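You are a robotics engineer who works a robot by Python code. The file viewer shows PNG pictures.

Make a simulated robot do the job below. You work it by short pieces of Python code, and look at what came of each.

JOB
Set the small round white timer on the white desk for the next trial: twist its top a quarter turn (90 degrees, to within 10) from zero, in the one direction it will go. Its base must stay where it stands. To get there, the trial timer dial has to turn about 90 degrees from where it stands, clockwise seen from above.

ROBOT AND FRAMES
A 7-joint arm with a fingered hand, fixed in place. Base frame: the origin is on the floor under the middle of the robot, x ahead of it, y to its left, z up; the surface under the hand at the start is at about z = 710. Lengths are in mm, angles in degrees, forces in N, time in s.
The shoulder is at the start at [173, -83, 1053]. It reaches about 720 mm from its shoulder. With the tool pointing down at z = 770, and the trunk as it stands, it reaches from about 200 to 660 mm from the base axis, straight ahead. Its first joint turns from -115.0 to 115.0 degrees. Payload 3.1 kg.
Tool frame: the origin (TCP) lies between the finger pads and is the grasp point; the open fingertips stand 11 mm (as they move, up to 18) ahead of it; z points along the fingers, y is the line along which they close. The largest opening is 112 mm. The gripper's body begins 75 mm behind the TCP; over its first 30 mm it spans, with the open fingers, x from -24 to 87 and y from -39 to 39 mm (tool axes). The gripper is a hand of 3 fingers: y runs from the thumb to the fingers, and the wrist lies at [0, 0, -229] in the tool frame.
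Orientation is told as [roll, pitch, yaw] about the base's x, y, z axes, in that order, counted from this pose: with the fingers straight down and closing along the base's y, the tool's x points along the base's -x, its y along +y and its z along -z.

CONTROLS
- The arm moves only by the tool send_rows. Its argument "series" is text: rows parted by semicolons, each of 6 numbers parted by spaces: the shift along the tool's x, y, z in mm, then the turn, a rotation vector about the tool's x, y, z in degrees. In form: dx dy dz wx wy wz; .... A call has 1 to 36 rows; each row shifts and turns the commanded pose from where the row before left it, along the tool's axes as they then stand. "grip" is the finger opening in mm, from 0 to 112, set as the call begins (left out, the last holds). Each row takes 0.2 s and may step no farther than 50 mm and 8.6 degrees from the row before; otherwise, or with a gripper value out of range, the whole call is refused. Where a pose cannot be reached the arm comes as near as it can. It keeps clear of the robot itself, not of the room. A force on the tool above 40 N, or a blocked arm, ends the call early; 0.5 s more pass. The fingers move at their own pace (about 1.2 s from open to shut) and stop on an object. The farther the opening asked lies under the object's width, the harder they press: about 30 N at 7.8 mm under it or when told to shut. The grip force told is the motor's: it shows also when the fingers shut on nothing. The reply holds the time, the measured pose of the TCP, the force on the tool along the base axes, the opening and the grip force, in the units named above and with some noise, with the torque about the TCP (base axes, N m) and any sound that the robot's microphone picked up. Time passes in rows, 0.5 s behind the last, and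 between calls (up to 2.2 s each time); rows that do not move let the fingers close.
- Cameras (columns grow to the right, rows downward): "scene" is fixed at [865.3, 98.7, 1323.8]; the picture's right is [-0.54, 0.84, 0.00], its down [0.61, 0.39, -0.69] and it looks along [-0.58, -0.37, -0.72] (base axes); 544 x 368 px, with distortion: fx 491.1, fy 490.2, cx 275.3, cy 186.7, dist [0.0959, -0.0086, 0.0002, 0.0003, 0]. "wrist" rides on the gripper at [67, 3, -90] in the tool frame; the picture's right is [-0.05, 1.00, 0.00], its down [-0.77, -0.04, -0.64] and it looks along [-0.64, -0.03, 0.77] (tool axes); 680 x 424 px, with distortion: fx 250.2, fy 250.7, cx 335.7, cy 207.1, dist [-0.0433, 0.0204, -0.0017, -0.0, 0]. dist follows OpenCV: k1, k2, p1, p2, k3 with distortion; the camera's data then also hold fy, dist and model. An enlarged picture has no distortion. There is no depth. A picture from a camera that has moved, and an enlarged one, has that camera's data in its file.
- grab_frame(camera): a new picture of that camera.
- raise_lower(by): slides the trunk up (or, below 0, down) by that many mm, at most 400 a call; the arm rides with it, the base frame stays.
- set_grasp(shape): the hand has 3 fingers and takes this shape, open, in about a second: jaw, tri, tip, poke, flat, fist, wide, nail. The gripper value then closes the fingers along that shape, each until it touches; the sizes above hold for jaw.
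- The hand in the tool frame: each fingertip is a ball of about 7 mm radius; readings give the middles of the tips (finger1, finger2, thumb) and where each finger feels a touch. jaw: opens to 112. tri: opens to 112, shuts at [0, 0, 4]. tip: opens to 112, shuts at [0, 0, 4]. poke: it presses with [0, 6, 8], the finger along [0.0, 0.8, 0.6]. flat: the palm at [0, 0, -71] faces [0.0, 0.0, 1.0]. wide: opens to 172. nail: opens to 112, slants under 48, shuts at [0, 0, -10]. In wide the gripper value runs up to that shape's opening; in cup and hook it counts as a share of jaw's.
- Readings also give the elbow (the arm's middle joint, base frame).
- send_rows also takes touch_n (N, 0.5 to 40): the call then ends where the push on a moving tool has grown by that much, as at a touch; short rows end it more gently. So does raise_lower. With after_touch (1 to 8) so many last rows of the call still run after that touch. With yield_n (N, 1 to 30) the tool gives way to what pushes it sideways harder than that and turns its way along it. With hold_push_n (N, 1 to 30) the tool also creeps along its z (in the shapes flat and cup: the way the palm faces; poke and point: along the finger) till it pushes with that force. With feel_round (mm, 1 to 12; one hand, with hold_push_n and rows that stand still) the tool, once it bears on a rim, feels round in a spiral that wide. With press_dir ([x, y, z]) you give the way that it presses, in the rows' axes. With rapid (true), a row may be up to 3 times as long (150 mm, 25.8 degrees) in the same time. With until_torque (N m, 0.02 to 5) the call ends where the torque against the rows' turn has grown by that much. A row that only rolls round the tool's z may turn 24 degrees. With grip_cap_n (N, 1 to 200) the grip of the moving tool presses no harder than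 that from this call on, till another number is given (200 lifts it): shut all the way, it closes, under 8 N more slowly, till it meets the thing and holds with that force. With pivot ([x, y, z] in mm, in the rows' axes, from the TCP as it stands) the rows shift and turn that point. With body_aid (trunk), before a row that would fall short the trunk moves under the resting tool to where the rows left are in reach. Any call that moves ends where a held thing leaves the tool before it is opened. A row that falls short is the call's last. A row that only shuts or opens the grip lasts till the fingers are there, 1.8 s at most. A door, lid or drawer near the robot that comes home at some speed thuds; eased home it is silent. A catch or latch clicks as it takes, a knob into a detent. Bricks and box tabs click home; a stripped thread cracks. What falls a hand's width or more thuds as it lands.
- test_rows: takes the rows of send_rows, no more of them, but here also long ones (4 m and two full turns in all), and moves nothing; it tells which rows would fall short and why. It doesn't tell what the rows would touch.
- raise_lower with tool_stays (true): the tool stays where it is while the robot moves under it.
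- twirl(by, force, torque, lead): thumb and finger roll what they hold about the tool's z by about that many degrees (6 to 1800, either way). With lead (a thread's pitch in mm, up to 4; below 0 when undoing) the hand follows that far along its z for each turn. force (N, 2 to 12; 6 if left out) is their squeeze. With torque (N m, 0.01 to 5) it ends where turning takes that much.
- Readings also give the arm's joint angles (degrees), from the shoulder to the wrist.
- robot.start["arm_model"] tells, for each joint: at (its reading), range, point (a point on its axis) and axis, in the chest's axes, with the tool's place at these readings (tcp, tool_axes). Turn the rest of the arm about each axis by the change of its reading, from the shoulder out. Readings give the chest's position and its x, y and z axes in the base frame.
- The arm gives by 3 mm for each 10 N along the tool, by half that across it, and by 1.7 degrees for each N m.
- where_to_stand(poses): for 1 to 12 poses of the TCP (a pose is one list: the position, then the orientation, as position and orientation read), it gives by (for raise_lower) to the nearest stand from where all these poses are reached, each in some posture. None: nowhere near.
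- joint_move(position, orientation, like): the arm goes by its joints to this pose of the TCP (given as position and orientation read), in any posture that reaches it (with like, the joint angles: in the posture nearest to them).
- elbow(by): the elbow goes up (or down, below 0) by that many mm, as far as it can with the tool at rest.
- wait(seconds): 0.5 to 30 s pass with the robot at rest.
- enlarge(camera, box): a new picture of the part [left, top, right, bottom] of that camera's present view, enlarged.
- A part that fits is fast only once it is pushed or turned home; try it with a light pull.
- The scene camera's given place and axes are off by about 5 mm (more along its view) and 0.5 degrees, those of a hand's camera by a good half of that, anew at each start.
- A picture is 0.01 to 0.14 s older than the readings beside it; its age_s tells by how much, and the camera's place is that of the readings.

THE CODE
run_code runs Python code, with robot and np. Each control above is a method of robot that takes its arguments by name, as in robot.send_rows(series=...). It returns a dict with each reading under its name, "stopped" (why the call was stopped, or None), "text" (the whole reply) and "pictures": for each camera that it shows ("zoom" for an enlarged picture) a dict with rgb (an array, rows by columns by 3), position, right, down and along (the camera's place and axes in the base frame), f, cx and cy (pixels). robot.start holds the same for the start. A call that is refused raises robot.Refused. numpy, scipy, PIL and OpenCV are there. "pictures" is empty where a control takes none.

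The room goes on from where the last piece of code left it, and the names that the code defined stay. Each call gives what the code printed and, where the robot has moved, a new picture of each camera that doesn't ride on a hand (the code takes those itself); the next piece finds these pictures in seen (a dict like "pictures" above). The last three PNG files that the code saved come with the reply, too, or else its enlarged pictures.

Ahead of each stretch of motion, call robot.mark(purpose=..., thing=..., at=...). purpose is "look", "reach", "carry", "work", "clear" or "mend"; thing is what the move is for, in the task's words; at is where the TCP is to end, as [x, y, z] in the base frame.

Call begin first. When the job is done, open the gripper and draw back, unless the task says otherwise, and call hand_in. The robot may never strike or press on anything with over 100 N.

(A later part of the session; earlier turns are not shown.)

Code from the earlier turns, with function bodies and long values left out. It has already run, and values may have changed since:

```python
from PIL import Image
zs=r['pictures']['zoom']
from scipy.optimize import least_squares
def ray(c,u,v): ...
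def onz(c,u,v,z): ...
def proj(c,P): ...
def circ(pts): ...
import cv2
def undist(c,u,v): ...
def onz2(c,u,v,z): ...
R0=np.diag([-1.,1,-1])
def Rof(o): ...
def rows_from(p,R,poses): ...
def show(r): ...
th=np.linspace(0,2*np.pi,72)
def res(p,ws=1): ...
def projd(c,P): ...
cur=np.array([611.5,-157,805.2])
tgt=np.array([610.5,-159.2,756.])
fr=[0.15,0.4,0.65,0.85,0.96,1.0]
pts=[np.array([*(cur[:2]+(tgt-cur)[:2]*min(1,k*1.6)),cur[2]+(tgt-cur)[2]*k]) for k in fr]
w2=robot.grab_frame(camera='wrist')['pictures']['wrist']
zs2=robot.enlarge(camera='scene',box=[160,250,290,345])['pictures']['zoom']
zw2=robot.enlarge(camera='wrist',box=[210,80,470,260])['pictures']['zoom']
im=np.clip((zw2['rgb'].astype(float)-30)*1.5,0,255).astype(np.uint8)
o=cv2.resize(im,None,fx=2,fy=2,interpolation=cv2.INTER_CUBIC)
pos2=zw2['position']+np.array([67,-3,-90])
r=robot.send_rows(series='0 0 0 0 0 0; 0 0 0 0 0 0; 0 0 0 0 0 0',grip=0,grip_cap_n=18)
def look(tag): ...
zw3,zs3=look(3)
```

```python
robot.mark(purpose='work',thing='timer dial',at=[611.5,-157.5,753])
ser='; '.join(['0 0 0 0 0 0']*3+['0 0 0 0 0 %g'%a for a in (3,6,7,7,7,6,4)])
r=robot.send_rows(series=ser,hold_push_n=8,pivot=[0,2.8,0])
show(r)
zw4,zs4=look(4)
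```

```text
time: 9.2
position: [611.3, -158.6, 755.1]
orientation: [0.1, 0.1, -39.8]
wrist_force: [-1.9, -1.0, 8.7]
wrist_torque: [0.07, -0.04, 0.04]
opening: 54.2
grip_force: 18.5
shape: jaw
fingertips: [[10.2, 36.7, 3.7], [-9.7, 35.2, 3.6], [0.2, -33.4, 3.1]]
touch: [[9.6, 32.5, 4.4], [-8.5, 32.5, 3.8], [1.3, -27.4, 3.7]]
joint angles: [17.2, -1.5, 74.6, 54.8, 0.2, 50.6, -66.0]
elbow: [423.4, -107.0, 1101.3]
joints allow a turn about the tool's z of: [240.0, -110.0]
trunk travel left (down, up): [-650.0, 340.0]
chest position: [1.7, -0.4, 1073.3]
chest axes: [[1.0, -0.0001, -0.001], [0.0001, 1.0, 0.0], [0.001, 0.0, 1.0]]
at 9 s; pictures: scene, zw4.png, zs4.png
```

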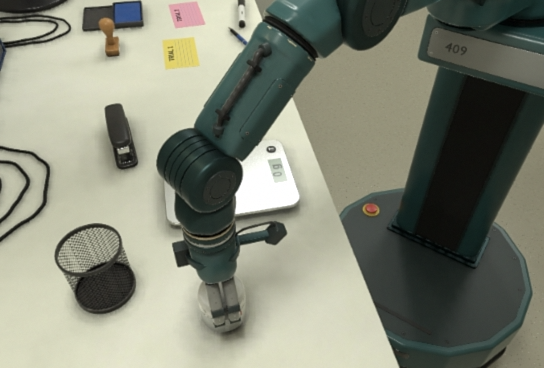

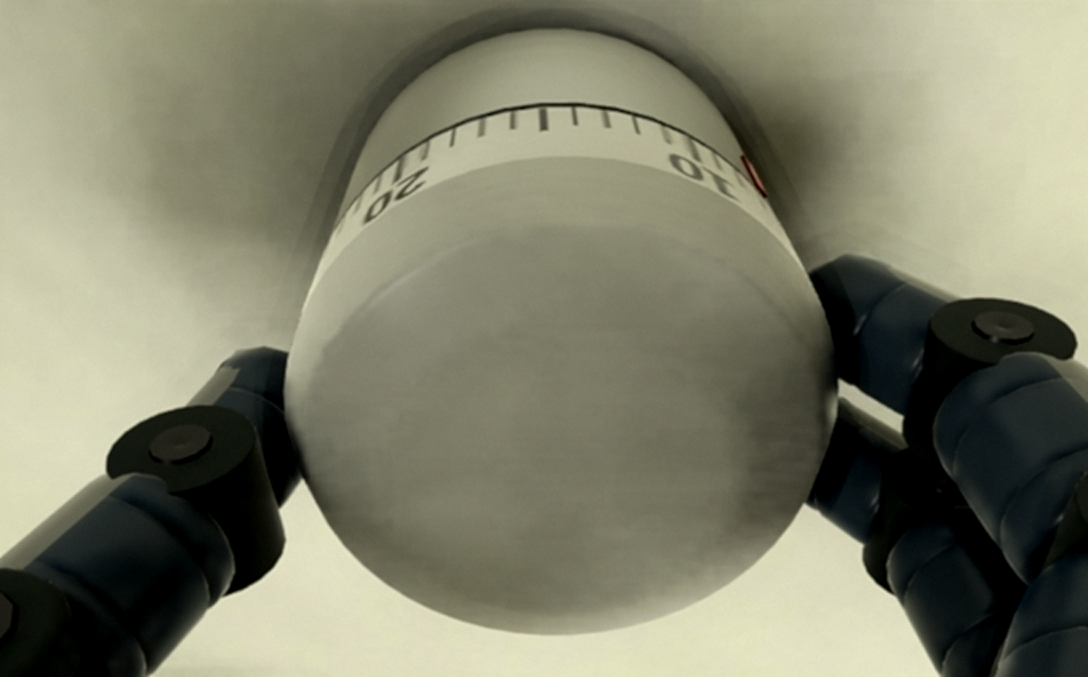

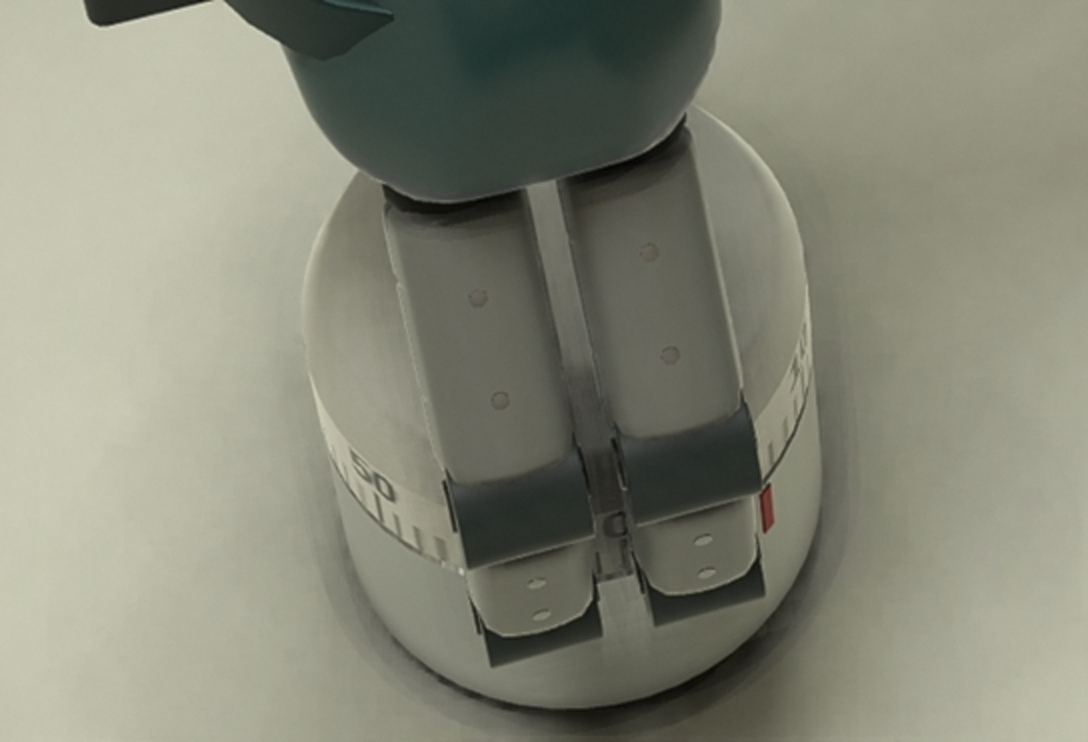

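```python
robot.mark(purpose='work',thing='timer dial',at=[609,-156,755])
ser='; '.join(['0 0 0 0 0 %g'%a for a in (4,7,7.5,7.5,7.5,7,6,4.2)])
r=robot.send_rows(series=ser,hold_push_n=8,pivot=[0,2.6,0])
show(r)
zw5,zs5=look(5)
```

```text
time: 11.2
position: [609.2, -155.5, 754.8]
orientation: [0.3, 0.0, -90.4]
wrist_force: [-0.5, -0.9, 7.4]
wrist_torque: [-0.05, -0.01, 0.01]
opening: 54.1
grip_force: 18.3
shape: jaw
fingertips: [[10.2, 36.7, 3.7], [-9.7, 35.2, 3.6], [0.2, -33.4, 3.1]]
touch: [[9.1, 32.2, 3.8], [-7.6, 32.8, 3.6], [1.6, -27.9, 2.7]]
joint angles: [11.2, 6.2, 73.8, 56.7, 0.0, 49.2, -16.9]
elbow: [422.6, -98.4, 1106.3]
joints allow a turn about the tool's z of: [190.0, -160.0]
trunk travel left (down, up): [-650.0, 340.0]
chest position: [1.8, 0.0, 1073.3]
chest axes: [[1.0, 0.0, -0.0011], [0.0, 1.0, -0.0004], [0.0011, 0.0004, 1.0]]
at 11 s; pictures: scene, zw5.png, zs5.png
```

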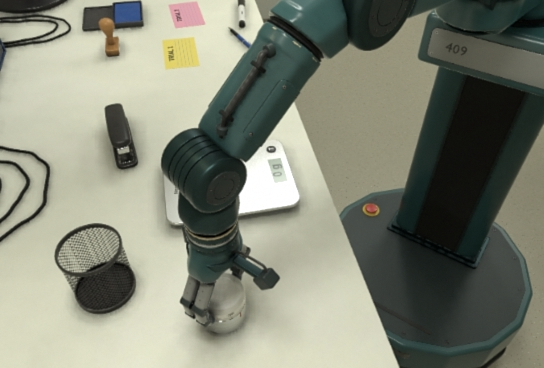

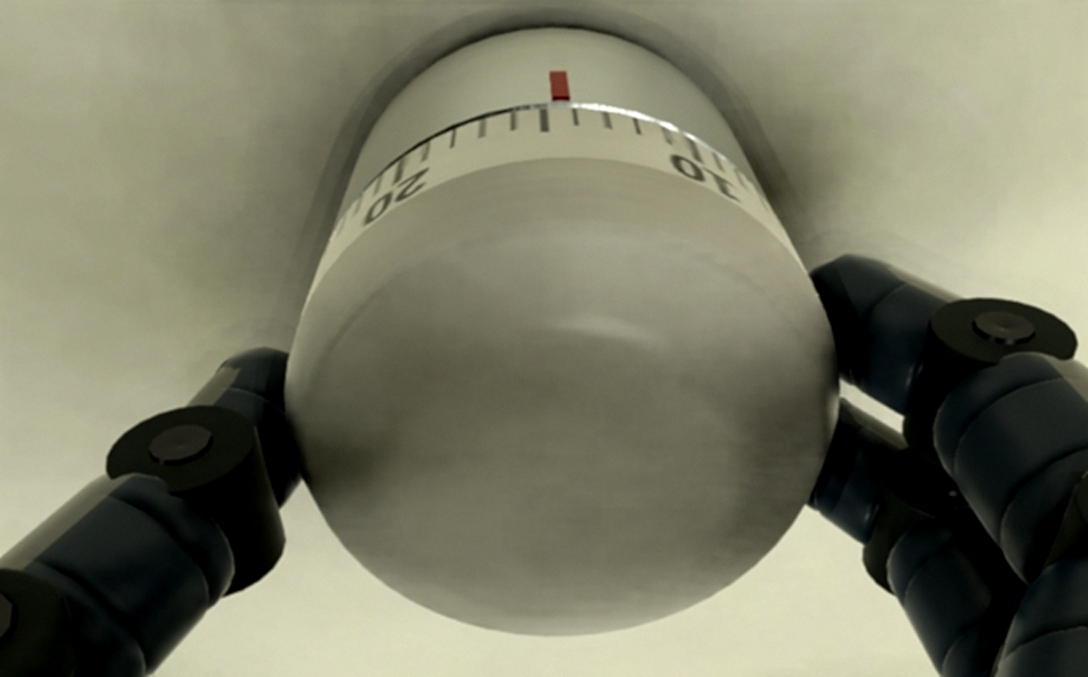

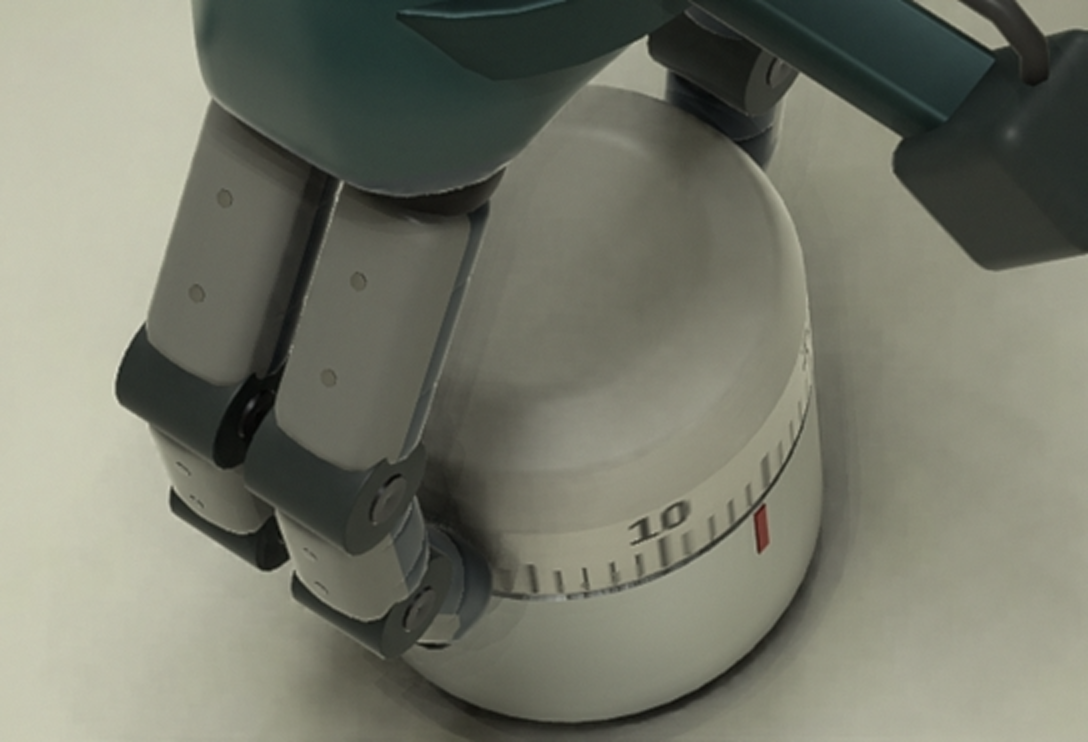

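```python
from scipy.ndimage import map_coordinates, gaussian_filter
def foot(c,guess,az=(5,100)):
    g=gaussian_filter(c['rgb'].astype(float).mean(2),0.7)
    cen=np.array(guess,float)
    for it in range(3):
        pts=[]
        for a in np.radians(np.linspace(*az,25)):
            rr=np.linspace(26,36,201)
            P=np.stack([cen[0]+rr*np.cos(a),cen[1]+rr*np.sin(a),0*rr+709],-1)
            uv=proj(c,P); val=map_coordinates(g,[uv[:,1],uv[:,0]],order=1,mode='nearest')
            k=np.argmin(np.gradient(val)); pts.append(P[k,:2])
        pts=np.array(pts)
        cen=least_squares(lambda p:np.linalg.norm(pts-p,axis=1)-31.1,cen,loss='soft_l1',f_scale=0.3).x
    return cen.round(1)
c0=foot(zs,[612,-154.5]);c3=foot(zs3,[612,-151],(5,75));c4=foot(zs4,[612,-150]);c5=foot(zs5,[613,-147],(20,100))
print(c0,c3,c4,c5,'shift',c5-c0,np.linalg.norm(c5-c0))
def redaz(c,cen):
    im=c['rgb'].astype(float); m=(im[...,0]-im[...,1]>40); v,u=np.nonzero(m)
    d=ray(c,u.mean(),v.mean()); o=c['position']
    A=d[:2]@d[:2];B=2*d[:2]@(o[:2]-cen);Cc=(o[:2]-cen)@(o[:2]-cen)-31.6**2
    t=(-B-np.sqrt(B*B-4*A*Cc))/(2*A);P=o+t*d
    return np.degrees(np.arctan2(P[1]-cen[1],P[0]-cen[0])).round(1),P[2].round(1)
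print(redaz(zs,c0),redaz(zs4,c4),redaz(zs5,c5))
```

```text
[ 611.9 -154.7] [ 611.4 -151. ] [ 612.  -149.9] [ 613.5 -148.8] shift [1.6 5.9] 6.113100686231154
(np.float64(90.2), np.float64(735.4)) (np.float64(88.4), np.float64(735.5)) (np.float64(86.4), np.float64(735.7))
at 11 s; pictures: none, as the robot has not moved
```

```python
robot.mark(purpose='mend',thing='timer base',at=[607.6,-161.5,756])
r=robot.send_rows(series='0 0 0 0 0 3; 0 0 -2.8 0 0 0; -3.2 -0.7 0 0 0 0; -3.1 -0.6 0 0 0 0',pivot=[0,2.6,0])
show(r)
zw6,zs6=look(6)
c6=foot(zs6,[612,-154],(20,100));print(c6,c6-c0,redaz(zs6,c6))
```

```text
time: 12.3
position: [608.1, -161.0, 755.4]
orientation: [0.3, -0.1, -93.6]
wrist_force: [-0.4, 1.8, 2.2]
wrist_torque: [-0.01, -0.02, 0.01]
opening: 54.1
grip_force: 17.9
shape: jaw
fingertips: [[10.2, 36.7, 3.7], [-9.7, 35.2, 3.6], [0.2, -33.4, 3.1]]
touch: [[8.8, 31.2, 3.8], [-8.8, 32.0, 4.0], [0.8, -27.8, 3.1]]
joint angles: [11.3, 6.8, 73.6, 56.8, 0.1, 49.2, -14.6]
elbow: [419.9, -102.1, 1106.7]
joints allow a turn about the tool's z of: [190.0, -160.0]
trunk travel left (down, up): [-650.0, 340.0]
chest position: [2.9, 0.6, 1072.4]
chest axes: [[1.0, 0.0002, -0.0019], [-0.0002, 1.0, -0.0004], [0.0019, 0.0004, 1.0]]
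[ 612.8 -153.5] [0.9 1.2] (np.float64(86.3), np.float64(735.7))
at 12 s; pictures: scene, zw6.png, zs6.png
```

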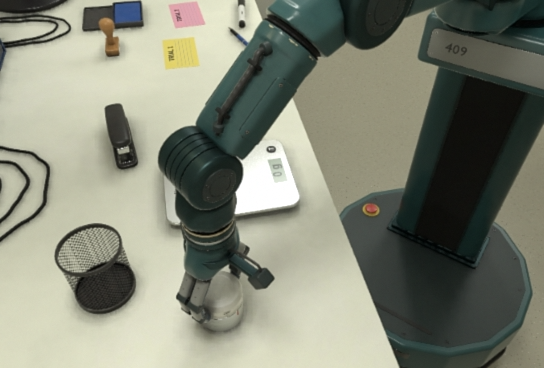

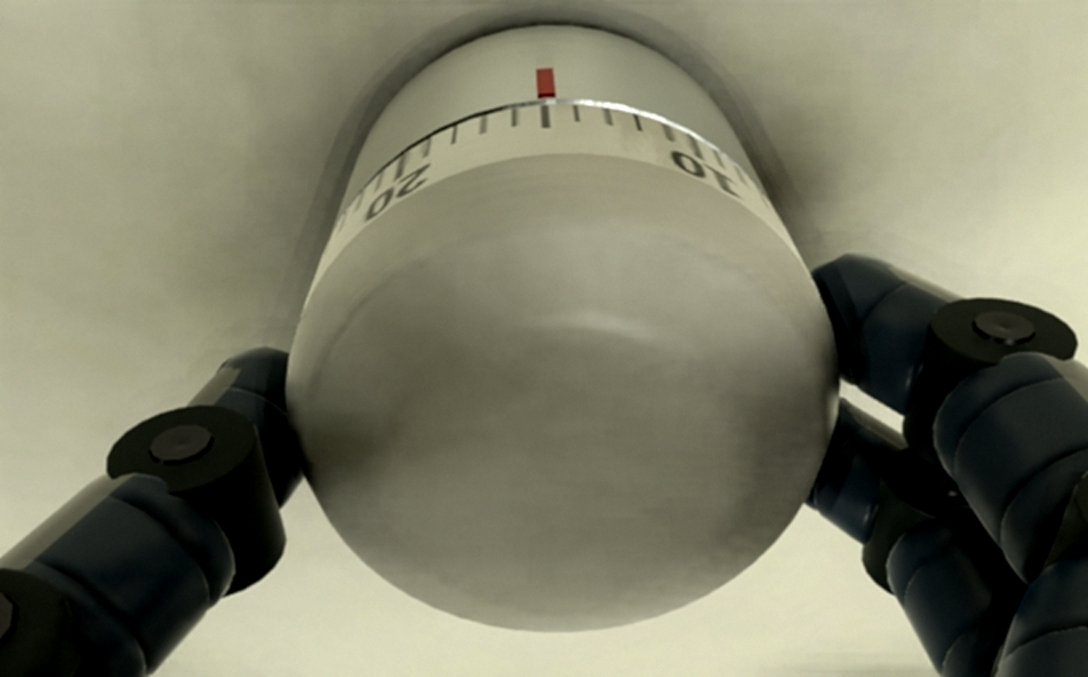

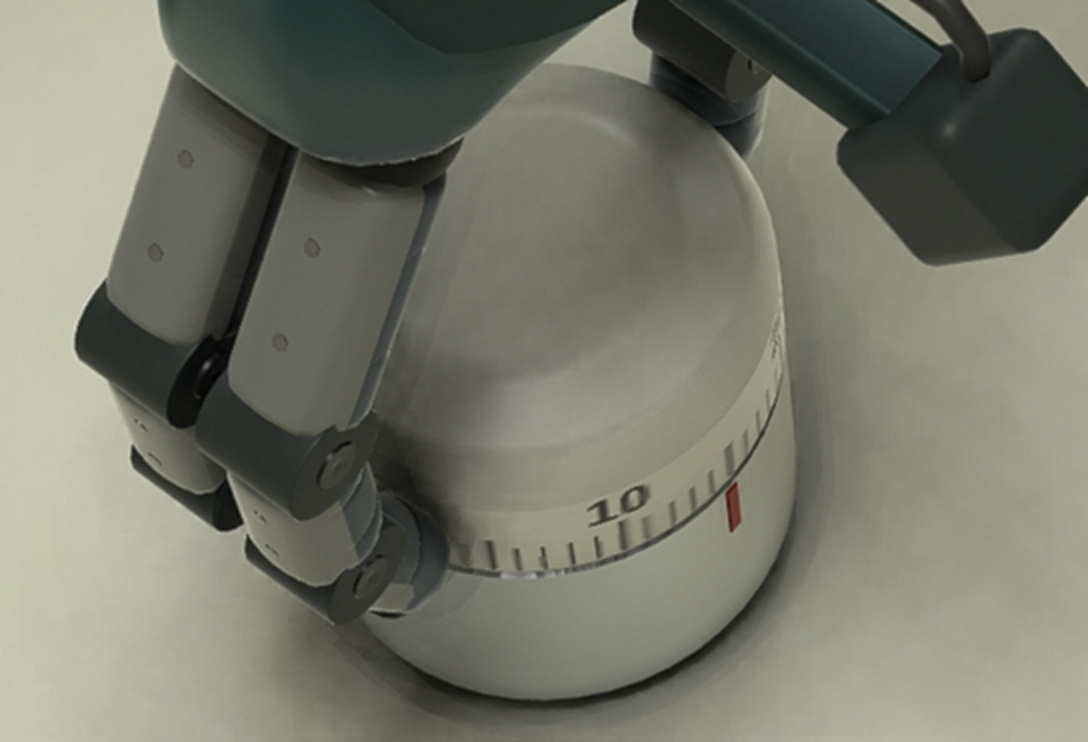

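```python
robot.mark(purpose='clear',thing='timer dial',at=[608,-161,885])
ser='; '.join(['0 0 0 0 0 0']*3+['0 0 %g 0 0 0'%(-a) for a in (6,16,26,30,26,18,8)])
r=robot.send_rows(series=ser,grip=100)
show(r)
zs7=robot.enlarge(camera='scene',box=[175,265,265,335])['pictures']['zoom']
Image.fromarray(cv2.resize(zs7['rgb'],None,fx=2,fy=2,interpolation=cv2.INTER_CUBIC)).save('zs7.png')
c7=foot(zs7,[612,-154]);print(c7,c7-c0,redaz(zs7,c7))
w7=robot.grab_frame(camera='wrist')['pictures']['wrist']
Image.fromarray(w7['rgb']).save('w7.png')
```

```text
time: 16.0
position: [609.0, -161.6, 886.5]
orientation: [0.3, -0.1, -93.7]
wrist_force: [0.4, 0.0, -1.0]
wrist_torque: [0.02, 0.0, 0.0]
opening: 98.8
grip_force: 0.2
shape: jaw
fingertips: [[10.2, 56.6, 3.5], [-10.5, 55.8, 5.1], [-0.1, -58.2, 3.0]]
joint angles: [11.1, 7.1, 54.2, 61.3, 0.0, 64.1, -14.6]
elbow: [397.0, -94.4, 1182.5]
joints allow a turn about the tool's z of: [190.0, -160.0]
trunk travel left (down, up): [-650.0, 340.0]
chest position: [3.1, 0.5, 1072.4]
chest axes: [[1.0, 0.0, -0.0022], [0.0, 1.0, -0.0002], [0.0022, 0.0002, 1.0]]
[ 612.8 -153.7] [0.9 1. ] (np.float64(86.3), np.float64(735.9))
at 16 s; pictures: scene, zs7.png, w7.png
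```

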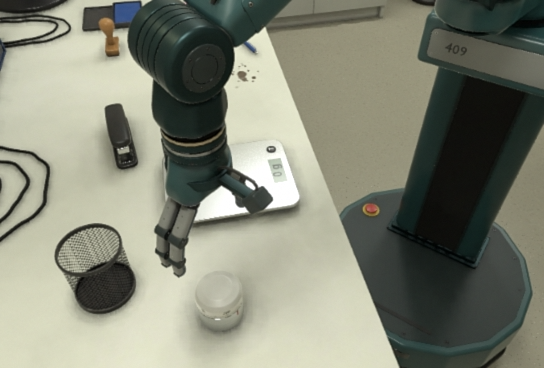

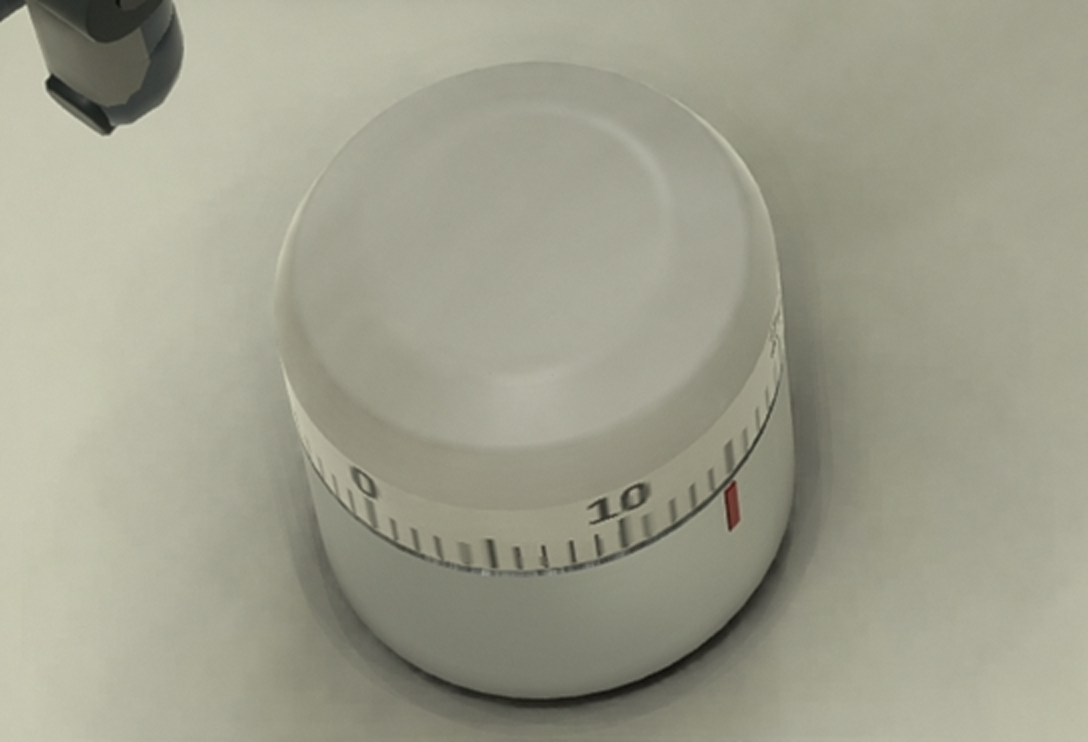

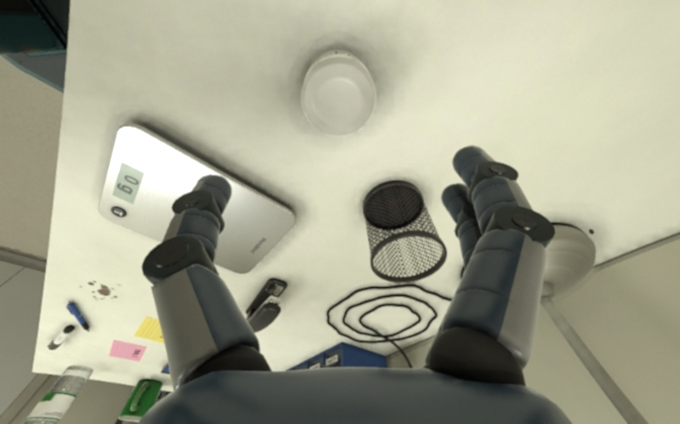

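Request:
hand_in()

```text
Handed in.
```

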